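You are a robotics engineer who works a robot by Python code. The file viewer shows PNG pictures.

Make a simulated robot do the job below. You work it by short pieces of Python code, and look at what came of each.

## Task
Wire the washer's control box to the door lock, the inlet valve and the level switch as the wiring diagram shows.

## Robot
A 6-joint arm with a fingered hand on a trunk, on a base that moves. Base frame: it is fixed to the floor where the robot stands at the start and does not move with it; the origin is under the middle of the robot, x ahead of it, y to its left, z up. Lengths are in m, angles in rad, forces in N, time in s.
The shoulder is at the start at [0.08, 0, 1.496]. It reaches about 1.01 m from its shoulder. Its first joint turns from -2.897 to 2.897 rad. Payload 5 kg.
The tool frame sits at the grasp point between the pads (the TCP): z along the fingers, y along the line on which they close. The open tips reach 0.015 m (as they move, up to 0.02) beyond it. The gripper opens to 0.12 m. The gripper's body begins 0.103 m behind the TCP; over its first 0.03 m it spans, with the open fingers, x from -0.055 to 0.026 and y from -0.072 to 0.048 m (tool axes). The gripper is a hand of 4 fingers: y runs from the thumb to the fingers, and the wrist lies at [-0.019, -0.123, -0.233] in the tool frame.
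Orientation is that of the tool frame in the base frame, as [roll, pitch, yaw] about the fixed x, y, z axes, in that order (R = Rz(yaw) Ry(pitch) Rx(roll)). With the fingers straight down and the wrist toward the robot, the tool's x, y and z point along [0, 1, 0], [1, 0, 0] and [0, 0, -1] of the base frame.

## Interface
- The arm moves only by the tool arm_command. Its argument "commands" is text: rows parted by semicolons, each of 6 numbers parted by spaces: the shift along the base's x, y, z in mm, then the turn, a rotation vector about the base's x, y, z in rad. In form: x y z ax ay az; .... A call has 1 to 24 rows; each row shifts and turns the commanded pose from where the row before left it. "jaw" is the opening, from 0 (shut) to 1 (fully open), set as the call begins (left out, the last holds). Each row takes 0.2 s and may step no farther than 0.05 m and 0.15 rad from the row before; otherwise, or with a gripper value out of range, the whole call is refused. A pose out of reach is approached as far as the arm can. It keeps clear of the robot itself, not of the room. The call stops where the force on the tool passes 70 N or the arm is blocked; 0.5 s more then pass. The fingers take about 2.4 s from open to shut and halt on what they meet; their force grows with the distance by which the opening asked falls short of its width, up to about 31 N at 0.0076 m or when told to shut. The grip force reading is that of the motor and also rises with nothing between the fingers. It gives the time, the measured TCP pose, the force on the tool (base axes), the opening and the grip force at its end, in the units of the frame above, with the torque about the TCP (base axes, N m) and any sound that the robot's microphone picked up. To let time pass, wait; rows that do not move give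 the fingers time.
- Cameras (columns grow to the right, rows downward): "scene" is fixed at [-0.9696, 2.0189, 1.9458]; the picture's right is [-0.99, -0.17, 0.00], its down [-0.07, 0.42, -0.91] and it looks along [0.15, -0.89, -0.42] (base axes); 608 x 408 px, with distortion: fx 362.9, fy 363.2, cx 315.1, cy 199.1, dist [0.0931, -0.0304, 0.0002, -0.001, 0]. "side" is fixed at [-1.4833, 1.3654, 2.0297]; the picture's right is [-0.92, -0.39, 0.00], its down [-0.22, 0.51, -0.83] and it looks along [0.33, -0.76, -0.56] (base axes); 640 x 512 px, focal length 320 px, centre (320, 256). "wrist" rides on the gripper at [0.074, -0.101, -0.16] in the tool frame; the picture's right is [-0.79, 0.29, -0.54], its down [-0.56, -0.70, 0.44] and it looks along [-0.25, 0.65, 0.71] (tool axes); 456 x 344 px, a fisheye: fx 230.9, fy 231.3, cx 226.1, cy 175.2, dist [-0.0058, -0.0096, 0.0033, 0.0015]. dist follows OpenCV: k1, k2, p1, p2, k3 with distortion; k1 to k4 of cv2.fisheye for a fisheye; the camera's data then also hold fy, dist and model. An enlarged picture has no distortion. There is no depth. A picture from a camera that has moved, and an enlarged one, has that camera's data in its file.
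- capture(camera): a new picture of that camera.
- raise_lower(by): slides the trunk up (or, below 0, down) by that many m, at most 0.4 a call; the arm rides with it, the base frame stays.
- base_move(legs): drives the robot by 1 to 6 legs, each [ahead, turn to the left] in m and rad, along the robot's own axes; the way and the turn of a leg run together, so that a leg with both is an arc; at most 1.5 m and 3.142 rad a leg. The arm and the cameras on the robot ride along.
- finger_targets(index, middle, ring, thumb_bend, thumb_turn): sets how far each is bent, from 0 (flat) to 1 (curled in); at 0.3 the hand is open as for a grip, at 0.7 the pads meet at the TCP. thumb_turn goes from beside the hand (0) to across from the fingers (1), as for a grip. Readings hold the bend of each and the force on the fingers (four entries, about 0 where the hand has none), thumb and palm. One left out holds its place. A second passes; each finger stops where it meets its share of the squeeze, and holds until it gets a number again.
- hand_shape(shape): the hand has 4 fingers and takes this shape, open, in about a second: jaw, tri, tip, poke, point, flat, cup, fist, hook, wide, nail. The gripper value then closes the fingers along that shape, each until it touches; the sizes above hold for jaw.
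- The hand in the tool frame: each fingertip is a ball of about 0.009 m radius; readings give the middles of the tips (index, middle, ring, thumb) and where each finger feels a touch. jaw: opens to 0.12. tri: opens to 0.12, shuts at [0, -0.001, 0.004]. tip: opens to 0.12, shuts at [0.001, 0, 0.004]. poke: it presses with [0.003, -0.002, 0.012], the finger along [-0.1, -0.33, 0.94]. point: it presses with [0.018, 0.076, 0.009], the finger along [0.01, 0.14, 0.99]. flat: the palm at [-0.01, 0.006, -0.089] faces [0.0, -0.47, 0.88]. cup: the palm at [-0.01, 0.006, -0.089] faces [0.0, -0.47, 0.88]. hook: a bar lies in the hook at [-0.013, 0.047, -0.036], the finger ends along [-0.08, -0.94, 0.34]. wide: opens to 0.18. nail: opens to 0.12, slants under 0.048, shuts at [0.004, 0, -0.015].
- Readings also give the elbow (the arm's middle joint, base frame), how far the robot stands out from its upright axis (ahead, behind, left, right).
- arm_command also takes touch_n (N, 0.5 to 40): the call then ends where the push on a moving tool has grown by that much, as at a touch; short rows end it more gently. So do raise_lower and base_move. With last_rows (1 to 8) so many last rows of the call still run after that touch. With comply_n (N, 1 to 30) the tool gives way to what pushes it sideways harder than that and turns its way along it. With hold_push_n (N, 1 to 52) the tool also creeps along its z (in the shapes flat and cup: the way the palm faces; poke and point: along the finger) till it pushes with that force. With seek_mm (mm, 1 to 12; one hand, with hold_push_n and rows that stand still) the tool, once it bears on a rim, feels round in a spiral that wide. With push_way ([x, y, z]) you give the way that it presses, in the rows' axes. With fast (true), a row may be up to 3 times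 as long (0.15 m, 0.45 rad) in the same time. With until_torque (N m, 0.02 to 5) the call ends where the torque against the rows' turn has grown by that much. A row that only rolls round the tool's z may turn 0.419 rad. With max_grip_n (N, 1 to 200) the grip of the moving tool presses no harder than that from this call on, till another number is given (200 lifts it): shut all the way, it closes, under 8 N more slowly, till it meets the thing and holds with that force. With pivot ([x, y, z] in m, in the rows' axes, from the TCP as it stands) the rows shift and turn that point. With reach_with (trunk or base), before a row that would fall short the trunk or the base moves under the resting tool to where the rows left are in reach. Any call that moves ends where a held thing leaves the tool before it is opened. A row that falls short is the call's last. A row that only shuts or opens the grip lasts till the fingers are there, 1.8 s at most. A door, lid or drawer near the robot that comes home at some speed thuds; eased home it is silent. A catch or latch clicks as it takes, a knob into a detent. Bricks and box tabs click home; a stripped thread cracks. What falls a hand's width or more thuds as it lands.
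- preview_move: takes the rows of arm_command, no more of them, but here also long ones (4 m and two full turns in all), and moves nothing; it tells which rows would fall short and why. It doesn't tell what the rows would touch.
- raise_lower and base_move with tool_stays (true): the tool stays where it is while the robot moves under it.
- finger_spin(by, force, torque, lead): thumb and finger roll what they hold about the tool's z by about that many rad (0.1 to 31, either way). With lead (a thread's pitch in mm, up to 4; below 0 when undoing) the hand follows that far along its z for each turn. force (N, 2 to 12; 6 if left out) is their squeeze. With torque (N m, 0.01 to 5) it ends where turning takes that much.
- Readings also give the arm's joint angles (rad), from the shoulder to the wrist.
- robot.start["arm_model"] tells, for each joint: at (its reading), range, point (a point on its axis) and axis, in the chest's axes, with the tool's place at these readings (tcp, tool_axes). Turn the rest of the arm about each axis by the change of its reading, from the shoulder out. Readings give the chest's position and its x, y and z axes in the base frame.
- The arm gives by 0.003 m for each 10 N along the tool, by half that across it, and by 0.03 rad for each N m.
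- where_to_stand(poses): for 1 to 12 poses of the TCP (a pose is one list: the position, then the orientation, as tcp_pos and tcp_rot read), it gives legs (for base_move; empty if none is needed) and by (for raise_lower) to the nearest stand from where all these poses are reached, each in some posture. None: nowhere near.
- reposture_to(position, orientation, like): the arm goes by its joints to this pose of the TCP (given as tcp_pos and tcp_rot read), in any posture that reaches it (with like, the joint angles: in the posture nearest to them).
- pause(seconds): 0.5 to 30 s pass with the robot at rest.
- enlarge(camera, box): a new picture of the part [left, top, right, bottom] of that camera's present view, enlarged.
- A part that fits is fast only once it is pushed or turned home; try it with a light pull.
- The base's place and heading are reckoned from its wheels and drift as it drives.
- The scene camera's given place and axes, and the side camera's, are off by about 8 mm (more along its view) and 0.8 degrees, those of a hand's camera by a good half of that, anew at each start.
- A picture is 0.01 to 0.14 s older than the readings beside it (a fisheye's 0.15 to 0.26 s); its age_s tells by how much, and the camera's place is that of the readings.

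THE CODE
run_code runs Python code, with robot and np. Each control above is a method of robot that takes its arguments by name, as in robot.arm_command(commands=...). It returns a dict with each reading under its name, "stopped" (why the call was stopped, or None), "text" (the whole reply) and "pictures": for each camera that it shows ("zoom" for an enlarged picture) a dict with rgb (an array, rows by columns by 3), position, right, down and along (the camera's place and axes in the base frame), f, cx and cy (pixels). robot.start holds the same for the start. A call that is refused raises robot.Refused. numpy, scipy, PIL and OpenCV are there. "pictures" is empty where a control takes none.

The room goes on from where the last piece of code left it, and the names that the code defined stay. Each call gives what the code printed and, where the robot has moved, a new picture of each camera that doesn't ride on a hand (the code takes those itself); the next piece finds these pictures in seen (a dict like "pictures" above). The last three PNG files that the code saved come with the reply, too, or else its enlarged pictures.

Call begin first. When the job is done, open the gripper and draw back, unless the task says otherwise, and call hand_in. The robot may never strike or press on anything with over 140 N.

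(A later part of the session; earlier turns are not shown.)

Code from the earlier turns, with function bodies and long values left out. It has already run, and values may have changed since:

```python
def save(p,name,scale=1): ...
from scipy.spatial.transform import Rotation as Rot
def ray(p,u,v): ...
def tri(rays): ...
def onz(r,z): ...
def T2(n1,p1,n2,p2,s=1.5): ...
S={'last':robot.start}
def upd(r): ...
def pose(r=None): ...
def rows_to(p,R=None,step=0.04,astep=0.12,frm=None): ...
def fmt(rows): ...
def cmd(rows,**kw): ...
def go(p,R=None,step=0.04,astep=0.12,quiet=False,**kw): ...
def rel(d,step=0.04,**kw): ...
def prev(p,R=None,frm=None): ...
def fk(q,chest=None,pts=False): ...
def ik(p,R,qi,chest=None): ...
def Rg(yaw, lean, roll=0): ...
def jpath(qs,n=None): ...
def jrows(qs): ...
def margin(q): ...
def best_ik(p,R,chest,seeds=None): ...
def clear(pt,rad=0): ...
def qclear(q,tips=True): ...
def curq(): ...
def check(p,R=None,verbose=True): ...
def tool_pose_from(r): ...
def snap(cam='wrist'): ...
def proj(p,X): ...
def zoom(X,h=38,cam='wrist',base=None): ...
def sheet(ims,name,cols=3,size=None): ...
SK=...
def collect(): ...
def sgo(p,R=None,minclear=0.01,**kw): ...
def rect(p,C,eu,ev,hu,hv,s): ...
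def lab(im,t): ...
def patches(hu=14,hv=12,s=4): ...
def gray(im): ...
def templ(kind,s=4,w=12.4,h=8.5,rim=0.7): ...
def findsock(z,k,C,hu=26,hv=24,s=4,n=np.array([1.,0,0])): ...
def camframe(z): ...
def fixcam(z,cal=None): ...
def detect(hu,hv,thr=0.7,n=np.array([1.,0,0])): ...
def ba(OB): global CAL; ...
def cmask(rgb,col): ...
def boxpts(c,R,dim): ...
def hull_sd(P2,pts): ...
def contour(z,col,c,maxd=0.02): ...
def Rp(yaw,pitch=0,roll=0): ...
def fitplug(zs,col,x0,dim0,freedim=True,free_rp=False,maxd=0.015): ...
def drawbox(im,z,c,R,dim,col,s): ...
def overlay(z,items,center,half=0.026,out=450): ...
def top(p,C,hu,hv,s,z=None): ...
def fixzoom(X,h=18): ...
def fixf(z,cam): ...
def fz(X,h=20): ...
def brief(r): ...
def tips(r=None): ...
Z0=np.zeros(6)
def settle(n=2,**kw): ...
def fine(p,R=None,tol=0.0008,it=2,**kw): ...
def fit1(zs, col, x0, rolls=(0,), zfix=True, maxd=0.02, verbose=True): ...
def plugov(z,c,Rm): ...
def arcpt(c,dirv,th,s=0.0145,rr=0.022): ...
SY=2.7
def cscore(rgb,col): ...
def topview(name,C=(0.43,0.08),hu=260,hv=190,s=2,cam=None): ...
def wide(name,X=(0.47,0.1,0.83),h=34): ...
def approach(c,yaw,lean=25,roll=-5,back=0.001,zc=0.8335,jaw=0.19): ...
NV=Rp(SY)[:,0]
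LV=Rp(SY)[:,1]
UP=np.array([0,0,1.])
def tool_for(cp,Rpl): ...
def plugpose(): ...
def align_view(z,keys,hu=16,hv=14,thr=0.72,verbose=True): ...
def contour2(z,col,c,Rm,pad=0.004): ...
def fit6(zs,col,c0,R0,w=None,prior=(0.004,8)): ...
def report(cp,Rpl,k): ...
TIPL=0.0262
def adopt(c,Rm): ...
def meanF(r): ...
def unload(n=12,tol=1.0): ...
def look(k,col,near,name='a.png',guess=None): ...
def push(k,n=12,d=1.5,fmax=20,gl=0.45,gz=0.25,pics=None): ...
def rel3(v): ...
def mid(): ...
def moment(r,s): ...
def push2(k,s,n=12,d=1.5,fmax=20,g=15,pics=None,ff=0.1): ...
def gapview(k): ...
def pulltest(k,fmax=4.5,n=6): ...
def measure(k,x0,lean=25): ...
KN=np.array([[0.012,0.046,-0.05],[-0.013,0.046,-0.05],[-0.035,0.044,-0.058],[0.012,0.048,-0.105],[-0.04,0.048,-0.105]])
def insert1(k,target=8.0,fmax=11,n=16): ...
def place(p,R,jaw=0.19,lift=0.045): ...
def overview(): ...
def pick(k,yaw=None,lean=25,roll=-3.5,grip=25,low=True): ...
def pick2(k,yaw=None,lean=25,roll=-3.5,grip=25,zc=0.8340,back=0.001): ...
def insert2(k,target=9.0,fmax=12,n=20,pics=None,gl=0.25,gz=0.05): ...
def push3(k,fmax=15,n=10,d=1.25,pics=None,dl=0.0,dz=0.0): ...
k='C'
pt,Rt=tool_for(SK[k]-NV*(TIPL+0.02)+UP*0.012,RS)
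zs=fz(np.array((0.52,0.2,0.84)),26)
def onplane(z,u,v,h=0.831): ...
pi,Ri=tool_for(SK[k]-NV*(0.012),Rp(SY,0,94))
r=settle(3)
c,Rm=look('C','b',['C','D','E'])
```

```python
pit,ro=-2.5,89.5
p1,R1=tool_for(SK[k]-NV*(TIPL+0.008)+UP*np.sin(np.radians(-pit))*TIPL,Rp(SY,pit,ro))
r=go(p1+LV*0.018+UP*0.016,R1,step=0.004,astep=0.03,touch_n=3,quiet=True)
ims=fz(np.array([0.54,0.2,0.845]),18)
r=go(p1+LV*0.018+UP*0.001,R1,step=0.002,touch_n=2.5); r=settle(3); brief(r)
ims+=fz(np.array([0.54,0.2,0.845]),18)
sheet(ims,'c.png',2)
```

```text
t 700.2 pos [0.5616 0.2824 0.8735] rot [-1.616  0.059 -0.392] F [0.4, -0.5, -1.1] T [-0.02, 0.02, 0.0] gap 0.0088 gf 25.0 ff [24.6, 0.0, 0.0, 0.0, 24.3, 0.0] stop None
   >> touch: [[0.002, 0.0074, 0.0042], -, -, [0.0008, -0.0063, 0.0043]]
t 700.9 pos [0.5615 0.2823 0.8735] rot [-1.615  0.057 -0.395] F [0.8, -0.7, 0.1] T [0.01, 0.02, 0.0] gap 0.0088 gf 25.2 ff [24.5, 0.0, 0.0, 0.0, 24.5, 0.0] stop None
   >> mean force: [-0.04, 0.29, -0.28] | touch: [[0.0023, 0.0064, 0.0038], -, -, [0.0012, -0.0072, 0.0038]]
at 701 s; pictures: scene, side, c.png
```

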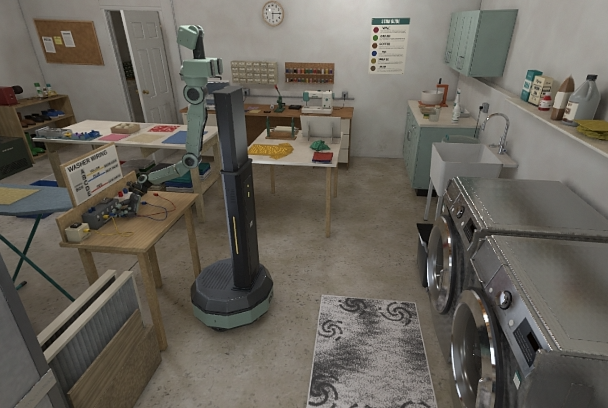

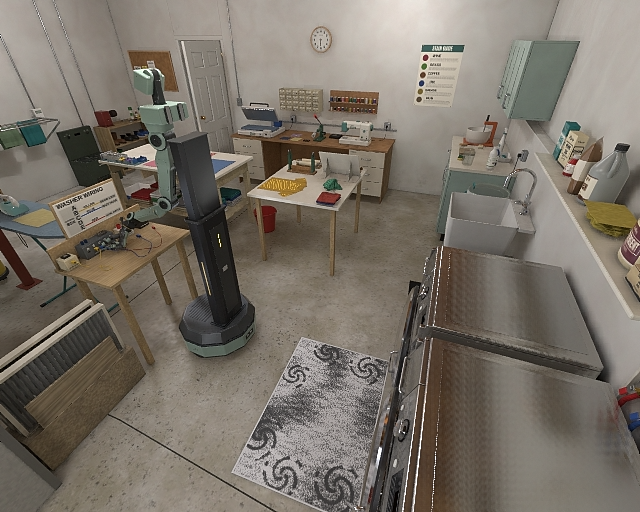

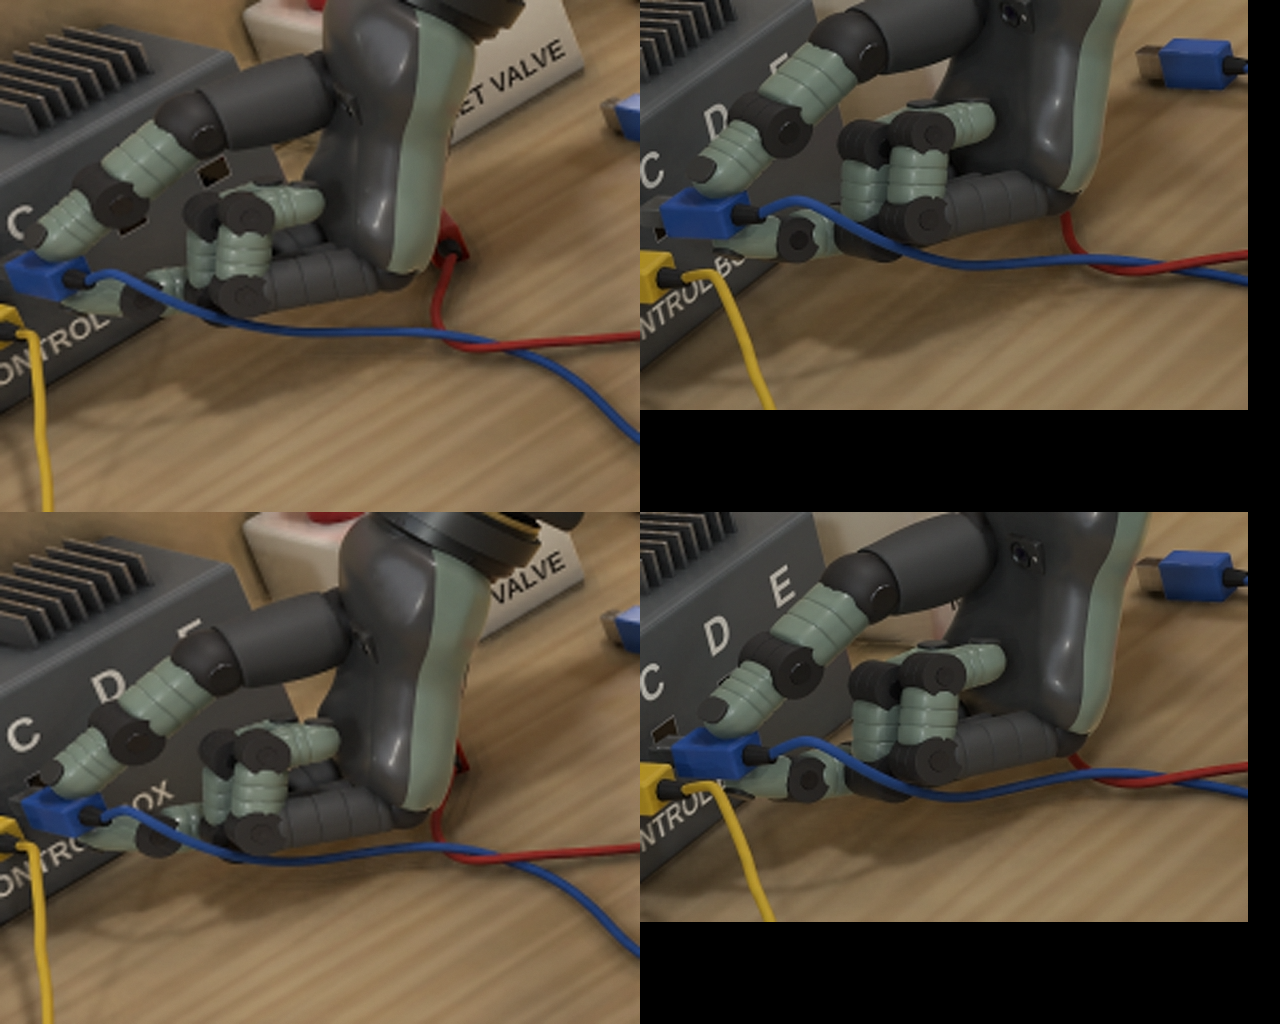

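```python
r=go(p1-LV*0.020+UP*0.0005,R1,step=0.003,touch_n=3); r=settle(2); brief(r)
ims=fz(np.array([0.54,0.18,0.845]),20)
if not r['stopped']:
    r=go(p1,R1,step=0.003,touch_n=3); r=settle(3); brief(r)
ims+=fz(np.array([0.54,0.18,0.845]),20)
sheet(ims,'c.png',2)
c,Rm=look('C','b',['C','D','E'])
```

```text
t 703.0 pos [0.5635 0.2644 0.872 ] rot [-1.616  0.058 -0.395] F [-0.5, -0.6, -0.2] T [-0.02, -0.02, -0.04] gap 0.0088 gf 25.0 ff [24.5, 0.1, 0.1, 0.1, 24.4, 0.0] stop stopped in row 8: the force on the tool changed by as much as was asked; the commanded pose now lies on the row's line, as far along as the tool got
   >> touch: [[0.0021, 0.0065, 0.0044], -, -, [0.0012, -0.0062, 0.0035]] | stopped in row 8: the force on the tool changed by as much as was asked; the commanded pose now lies on the row's line, as far along as the tool got
t 703.7 pos [0.561  0.264  0.8719] rot [-1.615  0.057 -0.394] F [-0.7, 0.0, 0.3] T [0.01, 0.02, 0.01] gap 0.0088 gf 24.7 ff [24.4, 0.1, 0.1, 0.0, 24.4, 0.1] stop None
   >> mean force: [0.3, -0.2, -0.25] | touch: [[0.0019, 0.0071, 0.0037], -, -, [0.0007, -0.0063, 0.0038]]
t 704.3 pos [0.5642 0.2644 0.8708] rot [-1.62   0.066 -0.394] F [-0.8, -0.5, -0.3] T [-0.04, 0.03, 0.02] gap 0.0088 gf 24.8 ff [24.5, 0.0, 0.1, 0.0, 24.3, 0.0] stop None
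   >> touch: [[0.0017, 0.0078, 0.0049], -, -, [0.0019, -0.0074, 0.0034]]
t 705.0 pos [0.5639 0.2643 0.8709] rot [-1.621  0.066 -0.392] F [0.5, -0.9, 0.1] T [0.01, 0.06, 0.0] gap 0.0088 gf 25.0 ff [24.6, 0.0, 0.1, 0.1, 24.4, 0.1] stop None
   >> mean force: [-0.05, -0.35, -0.24] | touch: [[0.002, 0.0068, 0.004], -, -, [0.0004, -0.0069, 0.0032]]
  view [('C', 0.92, [0.9, -0.9, -1.3])]
  view [('C', 0.76, [0.1, 0.3, 0.0])]
  view [('C', 0.85, [0.2, -0.1, 0.4])]
fit delta [ 0.1 -0.8 -0.1  0.9 -0.7  0.5  1.2] med 0.16
nominal: tip vs socket (along,left,up) mm [-6.6  0.1 -0.5] rot err (roll,pitch-down,yaw-left) deg [-0.5  2.7  0.1]
seen:    tip vs socket (along,left,up) mm [-6.5 -0.5 -0.2] rot err (roll,pitch-down,yaw-left) deg [0.4 2.  0.6]
at 705 s; pictures: scene, side, c.png, a.png
```

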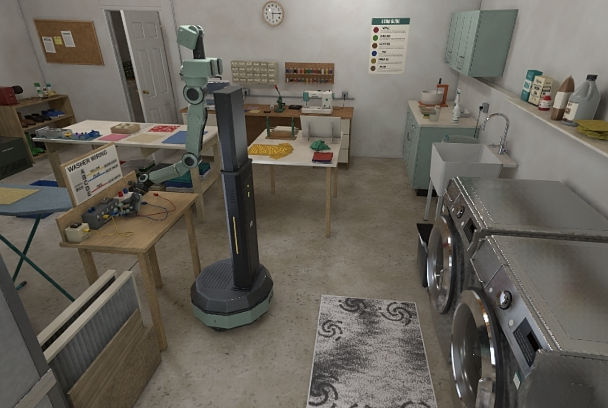

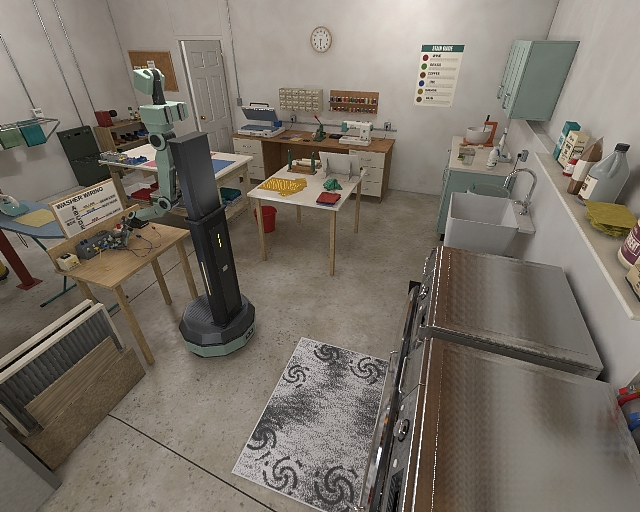

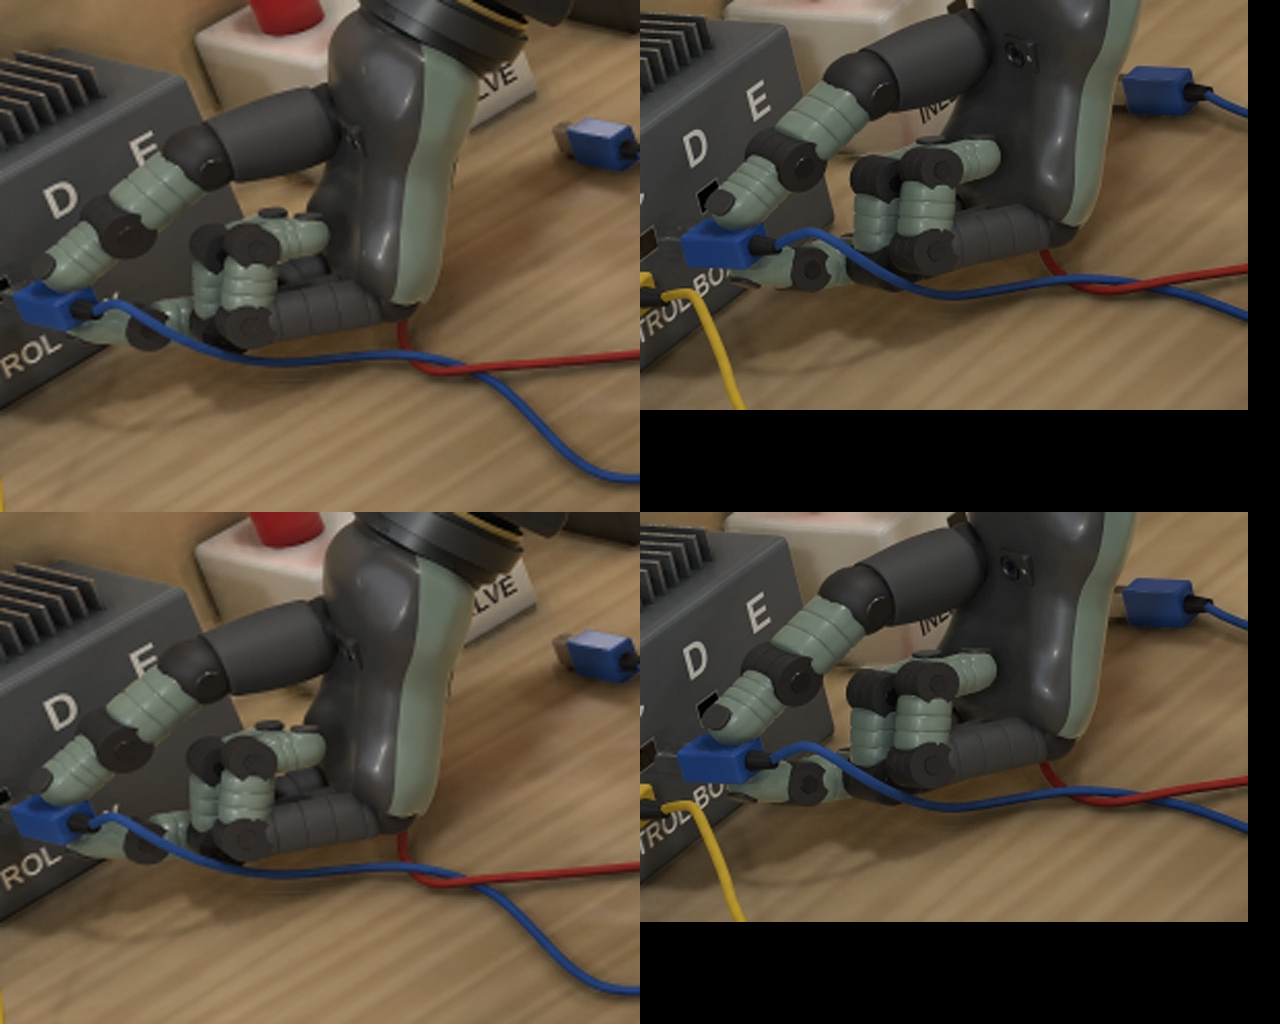

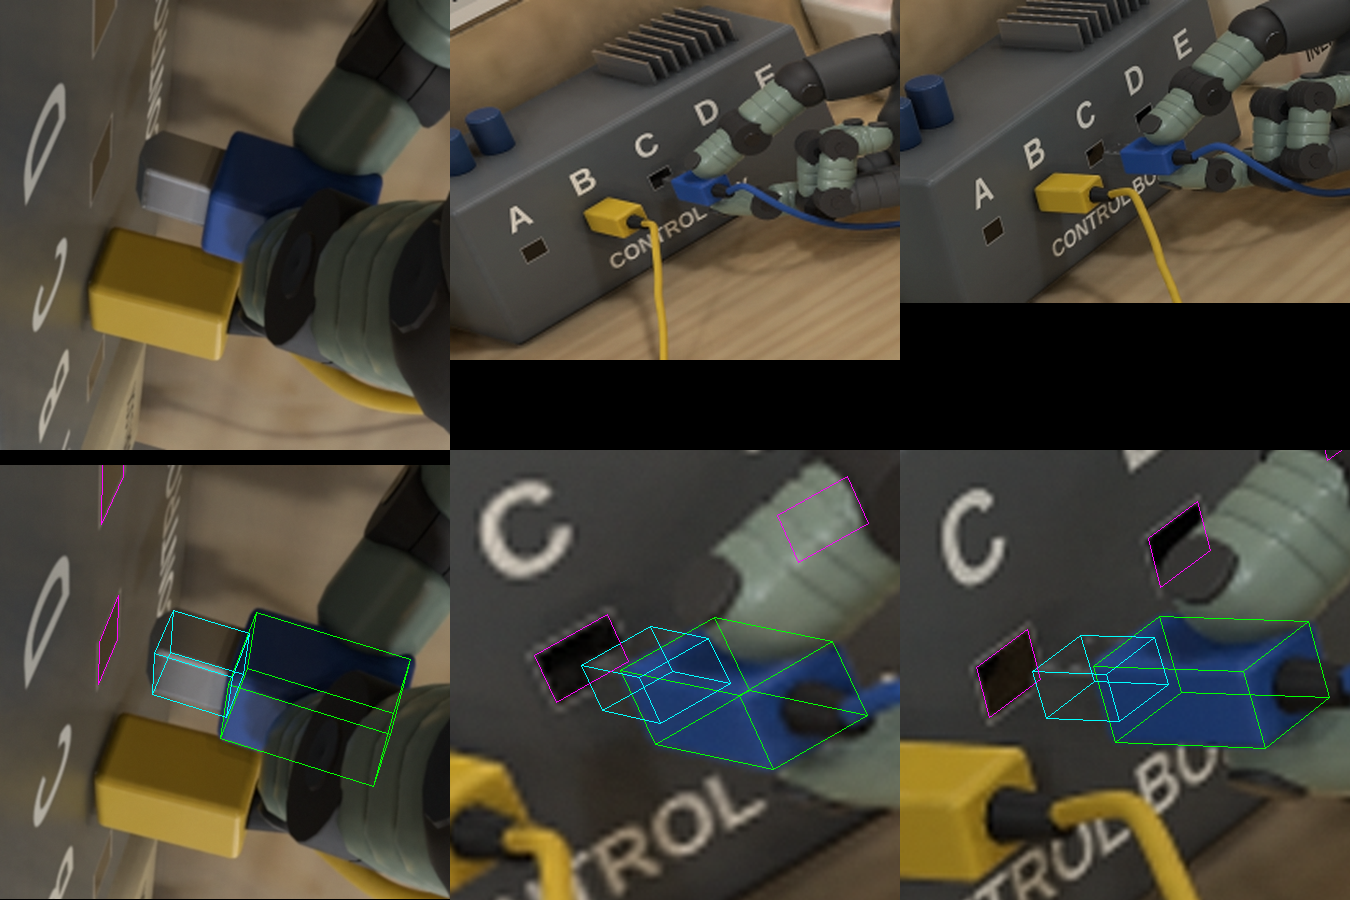

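```python
cn,Rn=plugpose()
Rav=Rot.from_matrix([Rm,Rn]).mean(weights=[0.6,0.4]).as_matrix()
adopt(c*0.7+cn*0.3,Rav); report(*plugpose(),k)
pics=[]
r=insert2(k,9.5,12,pics=pics)
sheet(pics[-6:]+fz(SK[k]-NV*0.016,9),'a.png',4,400)
```

```text
tip vs socket (along,left,up) mm [-6.6 -0.3 -0.3] rot err (roll,pitch-down,yaw-left) deg [0.  2.3 0.4]
0 tip [-4.3 -1.3 -0.7] F [-0.1 -0.1 -0.2] [0.02, 0.02, -0.01] 24.6 24.3 [] 
1 tip [-3.4 -1.2  0.6] F [ 0.1 -0.1 -0. ] [-0.01, -0.02, -0.01] 24.5 24.4 [] 
2 tip [ 0.  -1.3  0.9] F [0.2 0.3 0.2] [-0.03, 0.0, 0.0] 24.4 24.4 [] 
3 tip [ 1.2 -1.1 -0.1] F [ 0.1 -0.1 -0.3] [0.0, 0.01, -0.03] 24.5 24.4 [] 
4 tip [ 0.7 -0.2  0.3] F [-0.3  0.2 -0.3] [0.01, -0.01, 0.03] 24.5 24.4 [] 
5 tip [3.2 0.4 1.8] F [-0.9  0.1 -1. ] [-0.02, 0.06, 0.02] 24.9 23.5 [] 
6 tip [2.7 0.  1.1] F [-1.8  0.1 -0.7] [-0.02, 0.02, 0.02] 24.8 23.7 [] 
7 tip [ 4.5  0.1 -0.2] F [-3.  -0.3 -1.2] [0.05, 0.07, 0.01] 24.9 23.9 [] 
8 tip [ 4.5 -0.3 -0.6] F [-4.2  0.1 -0.9] [-0.05, 0.05, 0.02] 24.8 23.8 [] 
9 tip [5.1 0.5 0.2] F [-5.  -0.3 -1. ] [0.01, 0.01, 0.01] 25.0 23.8 [] 
10 tip [ 8.1 -0.5 -0.5] F [-4.2  0.1 -1.7] [0.01, 0.05, 0.03] 24.9 23.5 [] 
11 tip [ 8.3 -0.5 -0.8] F [-4.1 -0.  -0.8] [0.0, 0.03, 0.07] 24.6 23.8 [] 
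12 tip [8.4 0.2 0.2] F [-5.9 -0.5 -1.6] [0.03, 0.06, 0.04] 25.0 23.6 [] 
13 tip [ 8.2 -1.2 -1. ] F [-6.7 -0.8 -1. ] [-0.02, 0.0, 0.05] 24.8 23.8 [] 
14 tip [ 8.5 -1.1 -1.2] F [-7.5 -1.  -1.6] [-0.06, 0.04, 0.04] 24.8 23.9 [] 
15 tip [12.5 -1.5 -1.7] F [-8.7 -0.9 -0.8] [-0.01, 0.06, 0.07] 24.6 23.9 []
at 719 s; pictures: scene, side, a.png
```

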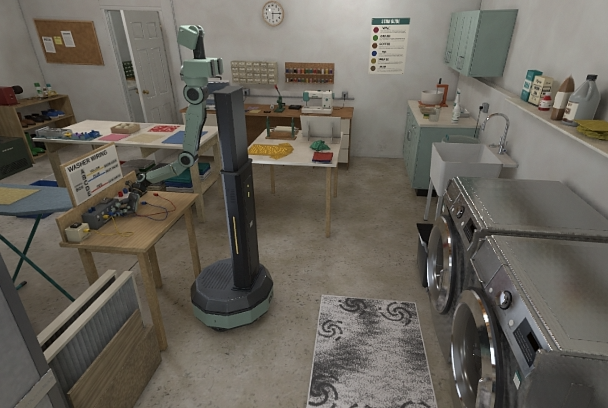

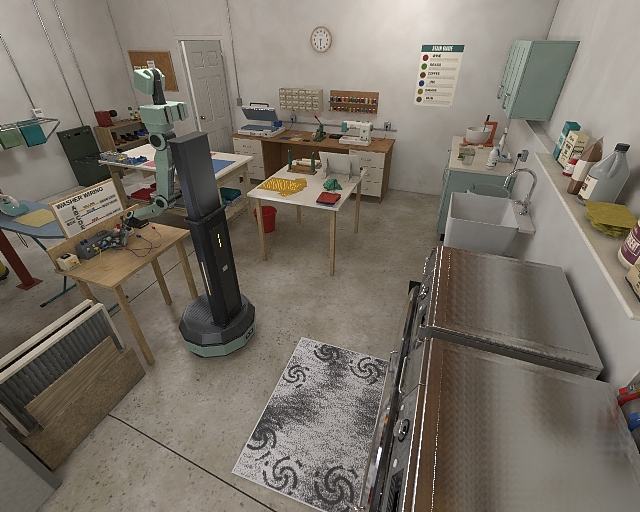

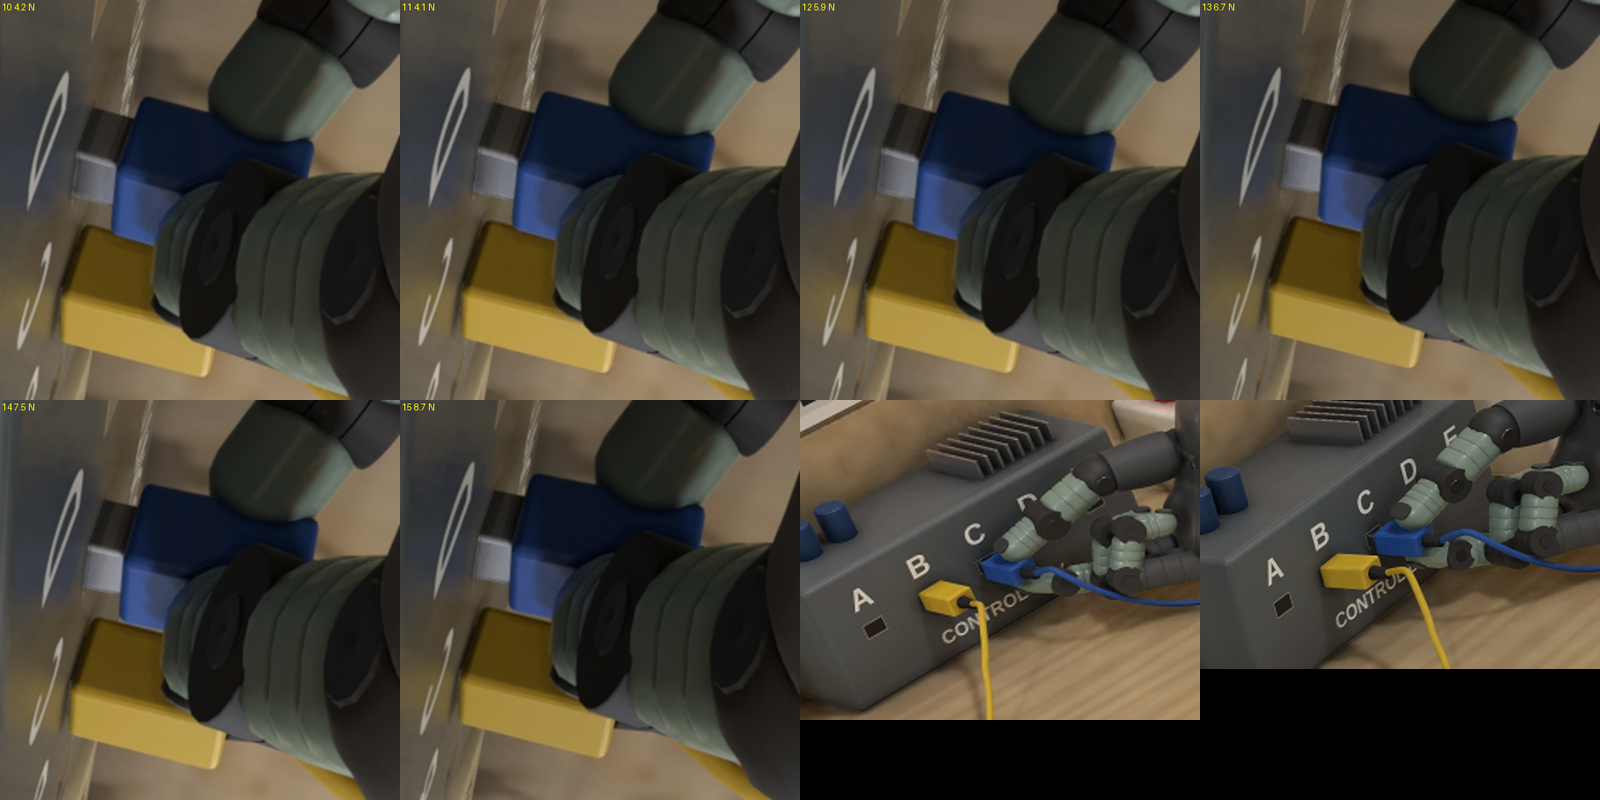

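```python
pics=[]
r=push3(k,15,10,pics=pics,dl=0.2)
sheet(pics[-6:]+fz(SK[k]-NV*0.016,9),'a.png',4,400)
```

```text
0 tip [10.9 -1.5 -1.7] F [-10.4  -1.7  -1.5] [0.01, 0.07, 0.09] 25.0 23.7 dx 3.5 [] 
1 tip [11.2 -1.5 -1.8] F [-11.1  -2.   -0.8] [0.02, 0.07, 0.1] 24.9 24.0 dx 3.5 [] 
2 tip [12.  -1.2 -0.8] F [-14.1  -3.   -1. ] [0.01, 0.07, 0.09] 24.9 24.4 dx 3.4 [] 
3 tip [12.2 -1.5 -1.1] F [-15.5  -2.8   1.1] [0.02, 0.05, 0.08] 23.4 25.4 dx 3.4 []
at 723 s; pictures: scene, side, a.png
```

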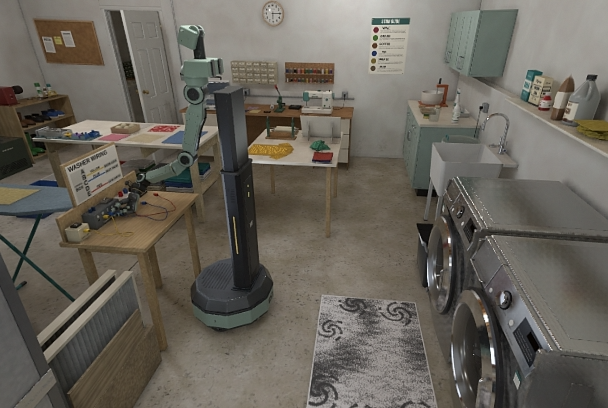

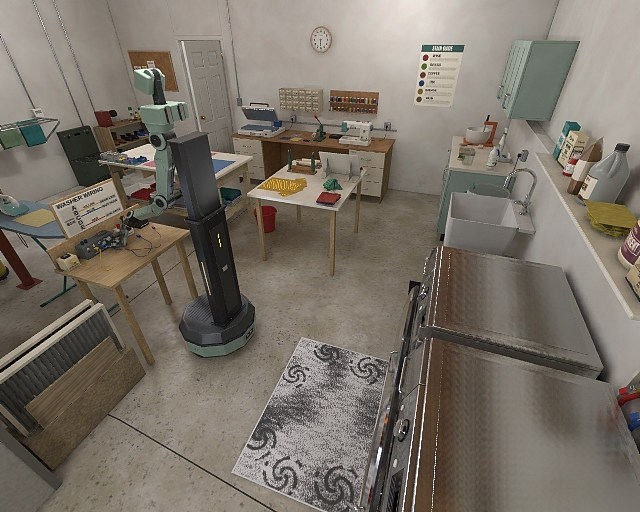

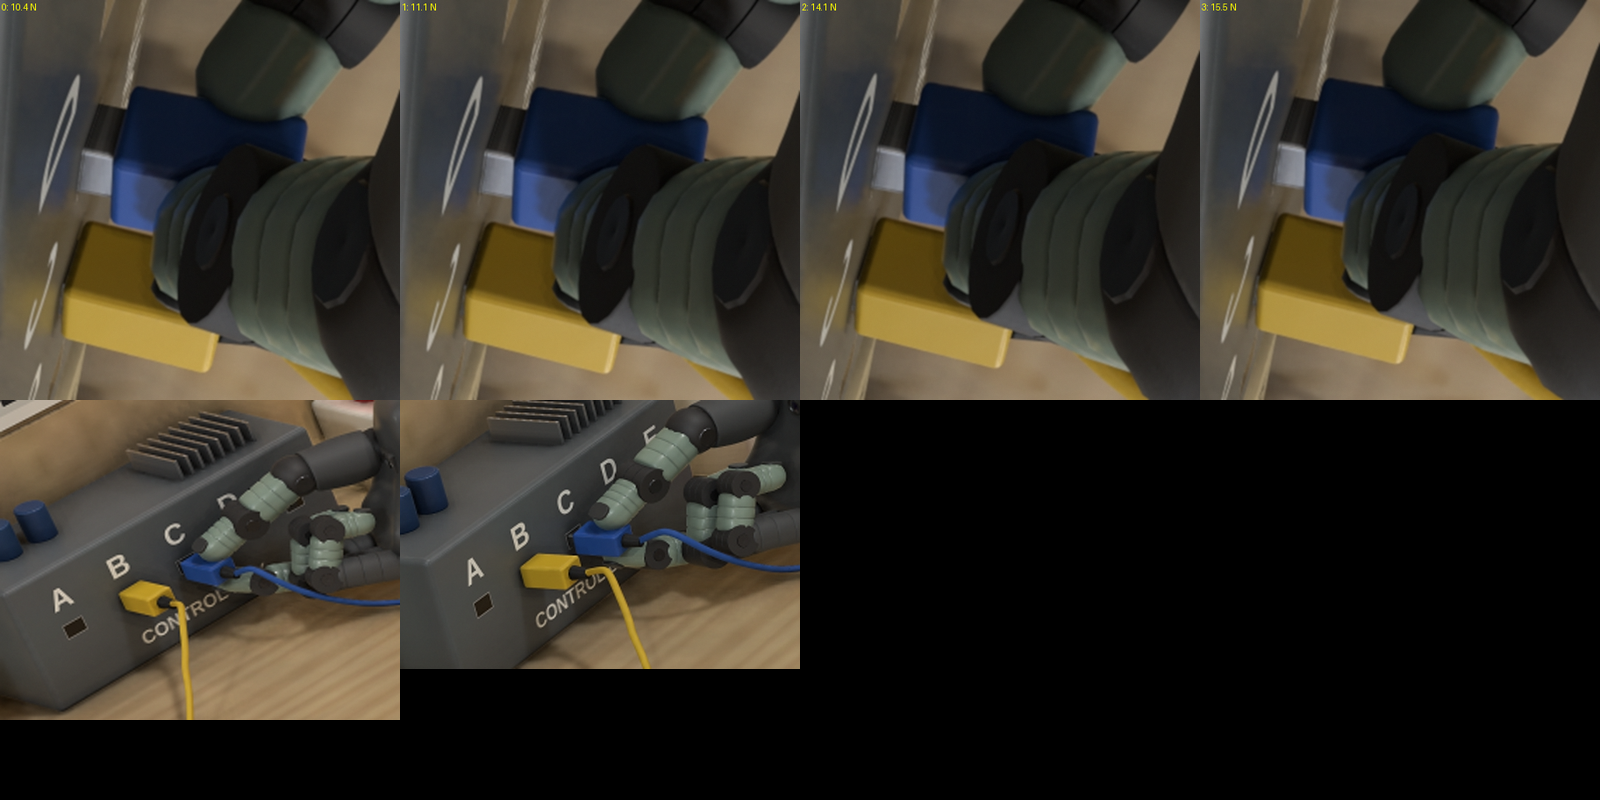

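```python
pics=[]
r=push3(k,17,2,d=0.3,pics=pics,dl=-0.7)
if 'heard' not in r['text'] and -meanF(r)@NV<17: r=push3(k,17,4,d=0.8,pics=pics,dl=-0.1)
sheet(pics[-6:]+fz(SK[k]-NV*0.016,9),'a.png',4,400)
```

```text
0 tip [12.4 -1.6 -1. ] F [-15.6  -2.5  -0. ] [0.02, 0.05, 0.07] 24.3 25.1 dx 3.4 [] 
1 tip [12.9 -0.7 -1.2] F [-15.7  -2.5   0.2] [0.03, 0.05, 0.1] 22.4 25.3 dx 3.4 [] 
0 tip [13.1 -1.6 -2.7] F [-17.1  -1.3   2.1] [0.01, 0.05, 0.07] 22.0 25.4 dx 3.5 []
at 726 s; pictures: scene, side, a.png
```

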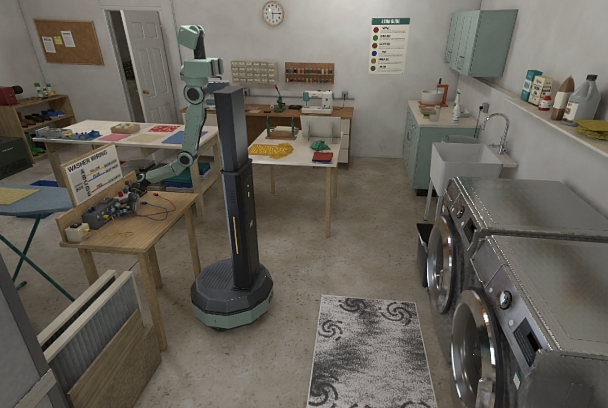

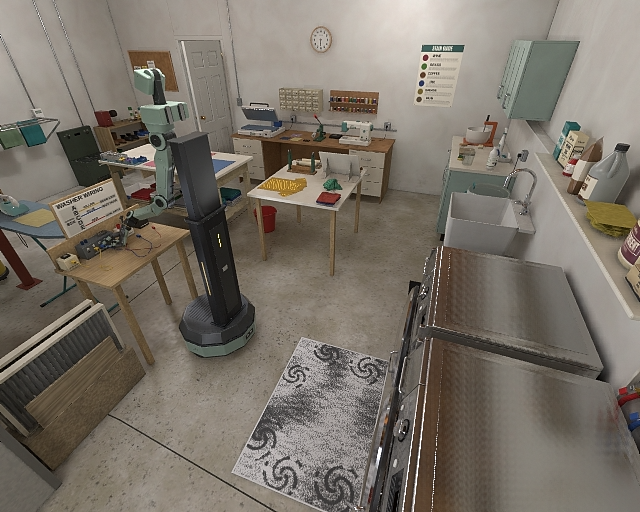

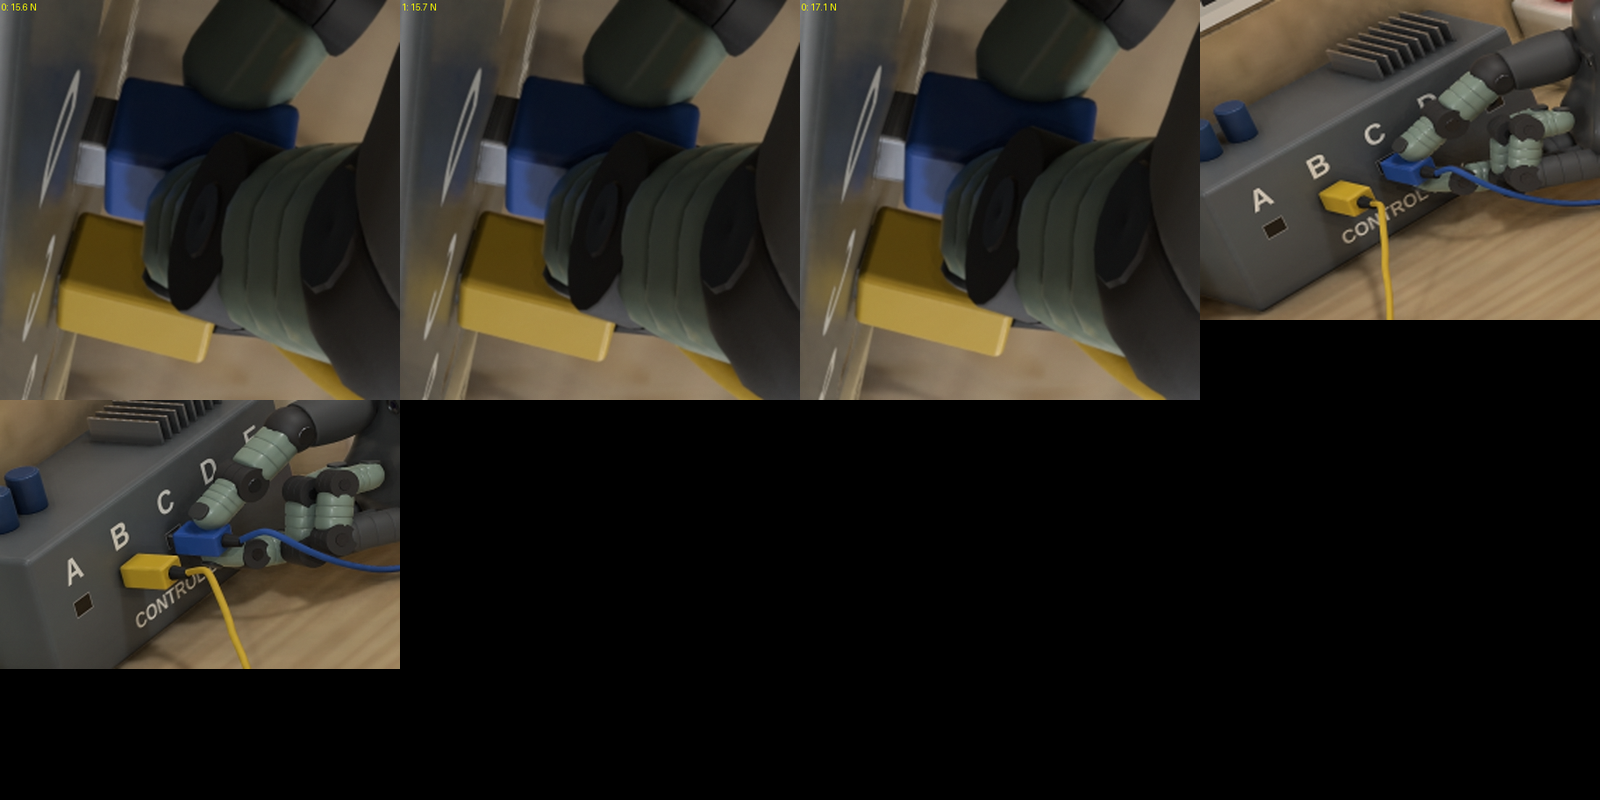

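```python
def push4(k,s,n=8,ftar=16,fmax=18,g=12,pics=None,lim=2.5):
    F,M=moment(S['last'],s); cl=0;cz=0
    for i in range(n):
        dd=np.clip((ftar+F@NV)*0.5,-0.6,1.25)
        dz=np.clip(cz+np.clip(g*(M@LV),-0.8,0.8),-lim,lim)-cz; dl=np.clip(cl+np.clip(-g*M[2],-0.6,0.6),-lim,lim)-cl; cz+=dz;cl+=dl
        r=cmd([np.r_[NV*dd+LV*dl+UP*dz,0,0,0],Z0,Z0,Z0]); F,M=moment(r,s)
        ex=[l for l in r['text'].split('\n') if 'heard' in l]; ft=np.array(r['fingertips']); cp,Rpl=plugpose()
        print(i,'step %.1f %.1f %.1f'%(dd,dl,dz),'tip',rel3(cp+Rpl[:,0]*TIPL-SK[k]),'F',np.array([F@NV,F@LV,F[2]]).round(1),'M',np.array([M@NV,M@LV,M[2]]).round(2),'dx %.1f'%((ft[0,0]-ft[3,0])*1000),ex,r['stopped'] or '')
        if pics is not None: pics.append(lab(gapview(k)['rgb'].copy(),'%d: %.1f N'%(i,-F@NV)))
        if r['stopped'] or ex or -F@NV>fmax: break
    return r
SR=SK[k]-LV*0.004
print(moment(S['last'],SR))
pics=[]
r=push4(k,SR,6,pics=pics)
sheet(pics[-6:]+fz(SK[k]-NV*0.016,9),'a.png',4,400)
```

```text
(array([-17.03,  -2.09,   2.14]), array([-0.0148,  0.1355, -0.0442]))
0 step -0.6 0.5 0.8 tip [13.  -1.5 -2.2] F [-16.1  -2.1  -0.2] M [-0.02  0.09  0.01] dx 4.1 [] 
1 step -0.0 -0.2 0.8 tip [13.6 -3.7 -0.8] F [-15.8  -2.8  -2.6] M [-0.02  0.02 -0.02] dx 4.1 [] 
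2 step 0.1 0.3 0.2 tip [13.6 -3.7 -0.8] F [-15.8  -2.2  -2. ] M [-0.04  0.03 -0.04] dx 4.1 [] 
3 step 0.1 0.5 0.4 tip [16.3 -0.6 -0.4] F [-13.2  -2.3  -1.8] M [-0.03 -0.01 -0.03] dx 2.4 ['heard: snap']
at 729 s; pictures: scene, side, a.png
```

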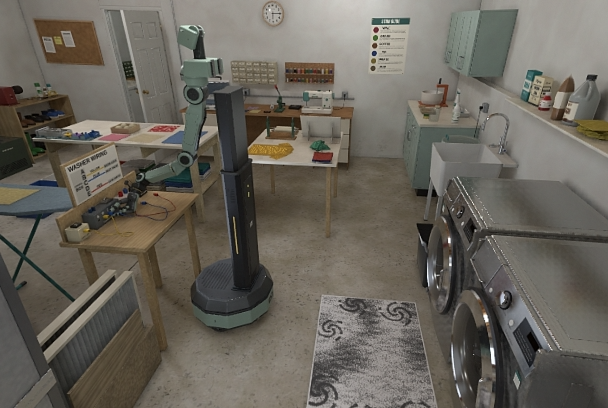

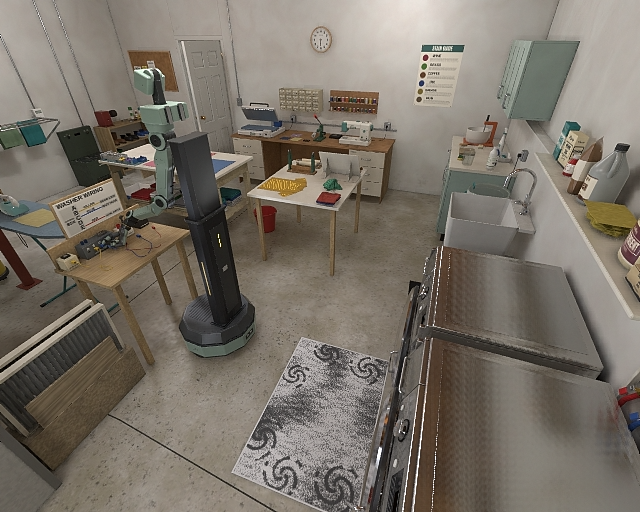

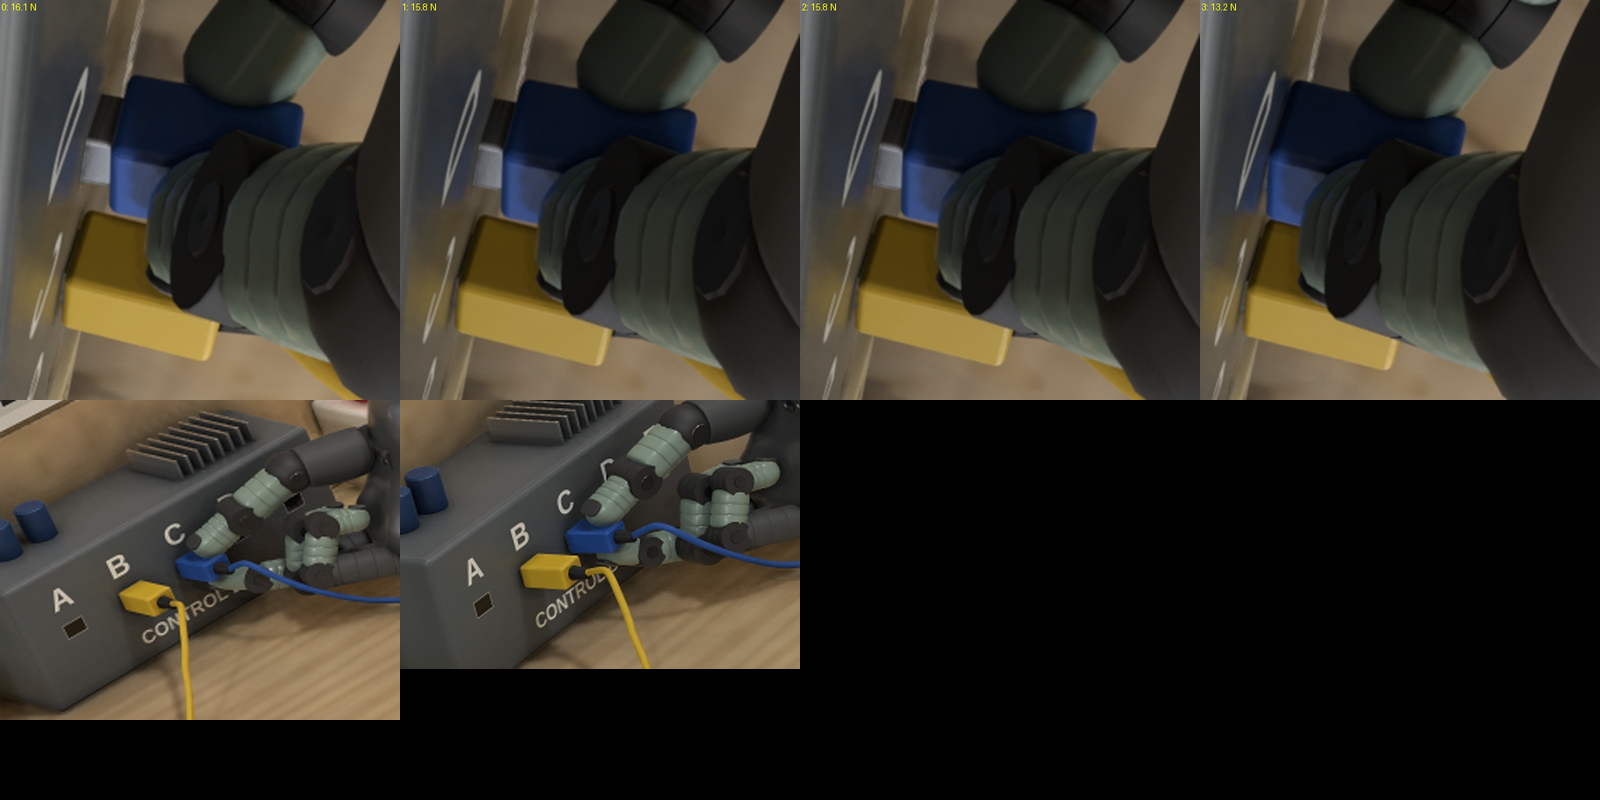

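```python
def release(k,tilt=8):
    unload()
    z=pulltest(k)
    r=settle(4,jaw=0.17); brief(r)
    z2=gapview(k)
    p,R=pose(); R2=Rot.from_rotvec(-NV*np.radians(tilt)).as_matrix()@R
    r=go(p-LV*0.002,R2,astep=0.035,touch_n=3)
    r=rel(-LV*0.022+UP*0.004-NV*0.002,step=0.005,touch_n=3)
    if r['stopped']: return
    r=rel(-LV*0.008+UP*0.02-NV*0.008,step=0.006,touch_n=3)
    if r['stopped']: return
    rel(UP*0.05-NV*0.015,step=0.012)
    sheet([z,z2]+fz(SK[k]-NV*0.016,9),'a.png',4,400)
release('C')
wide('c.png',(0.5,0.15,0.84),32)
```

```text
unload [-7.6 -0.7 -1.4] [-0.03, -0.03, 0.06] [0.5864 0.265  0.871 ]
 unload [-3.4  1.4 -2.1] [-0.01, 0.0, 0.02] [0.5854 0.2644 0.8723]
 unload [-0.7  0.7 -1. ] [-0.02, 0.03, -0.02] [0.5858 0.2645 0.872 ]
 unload [ 1.6  0.4 -1. ] [-0.03, 0.02, 0.0] [0.5856 0.2646 0.8718]
 unload [ 2.5  0.6 -0.4] [0.02, 0.04, -0.02] [0.5856 0.2641 0.8694]
 unload [-1.1 -0.3  0.1] [0.0, 0.02, -0.02] [0.5859 0.2642 0.8691]
 unload [-0.5  0.1  0.2] [0.01, 0.03, 0.0] [0.5859 0.2641 0.8691]
 pull [-0.2  0.   0. ] [ 2.1  0.3 -0.4] []
 pull [-0.4  0.1 -0.1] [3.8 0.5 0.4] []
 pull [-1.2  1.5  2.3] [ 6.   1.4 -1.4] []
 unload [ 1.6 -0.2  0.1] [0.01, 0.02, -0.01] [0.5849 0.2656 0.871 ]
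 unload [0.6 0.6 0.7] [-0.01, 0.03, -0.01] [0.5849 0.265  0.8708]
t 741.6 pos [0.585  0.2649 0.8708] rot [-1.622  0.067 -0.394] F [0.0, 0.0, 0.1] T [0.06, 0.02, 0.01] gap 0.0189 gf 0.0 ff [0.0, 0.1, 0.0, 0.0, 0.0, 0.1] stop None
   >> mean force: [0.16, 0.17, 0.25]
t 742.9 pos [0.5869 0.2618 0.871 ] rot [-1.75   0.003 -0.399] F [0.4, 0.8, 0.1] T [0.0, 0.01, -0.03] gap 0.0189 gf 0.2 ff [0.1, 0.0, 0.0, 0.1, 0.1, 0.1] stop None
t 744.3 pos [0.584  0.2396 0.8745] rot [-1.748  0.004 -0.397] F [0.0, 0.1, 0.0] T [-0.03, 0.04, -0.01] gap 0.0189 gf 0.1 ff [0.0, 0.0, 0.1, 0.0, 0.0, 0.0] stop None
t 745.6 pos [0.5759 0.2318 0.8937] rot [-1.751  0.004 -0.395] F [0.5, 0.2, -0.5] T [0.02, -0.05, -0.02] gap 0.0189 gf 0.0 ff [0.1, 0.0, 0.1, 0.0, 0.0, 0.0] stop None
t 747.1 pos [0.5618 0.2323 0.9444] rot [-1.751  0.004 -0.398] F [0.2, 0.1, 1.4] T [0.02, 0.0, -0.01] gap 0.0189 gf 0.1 ff [0.0, 0.0, 0.0, 0.1, 0.0, 0.1] stop None
at 747 s; pictures: scene, side, a.png, c.png
```

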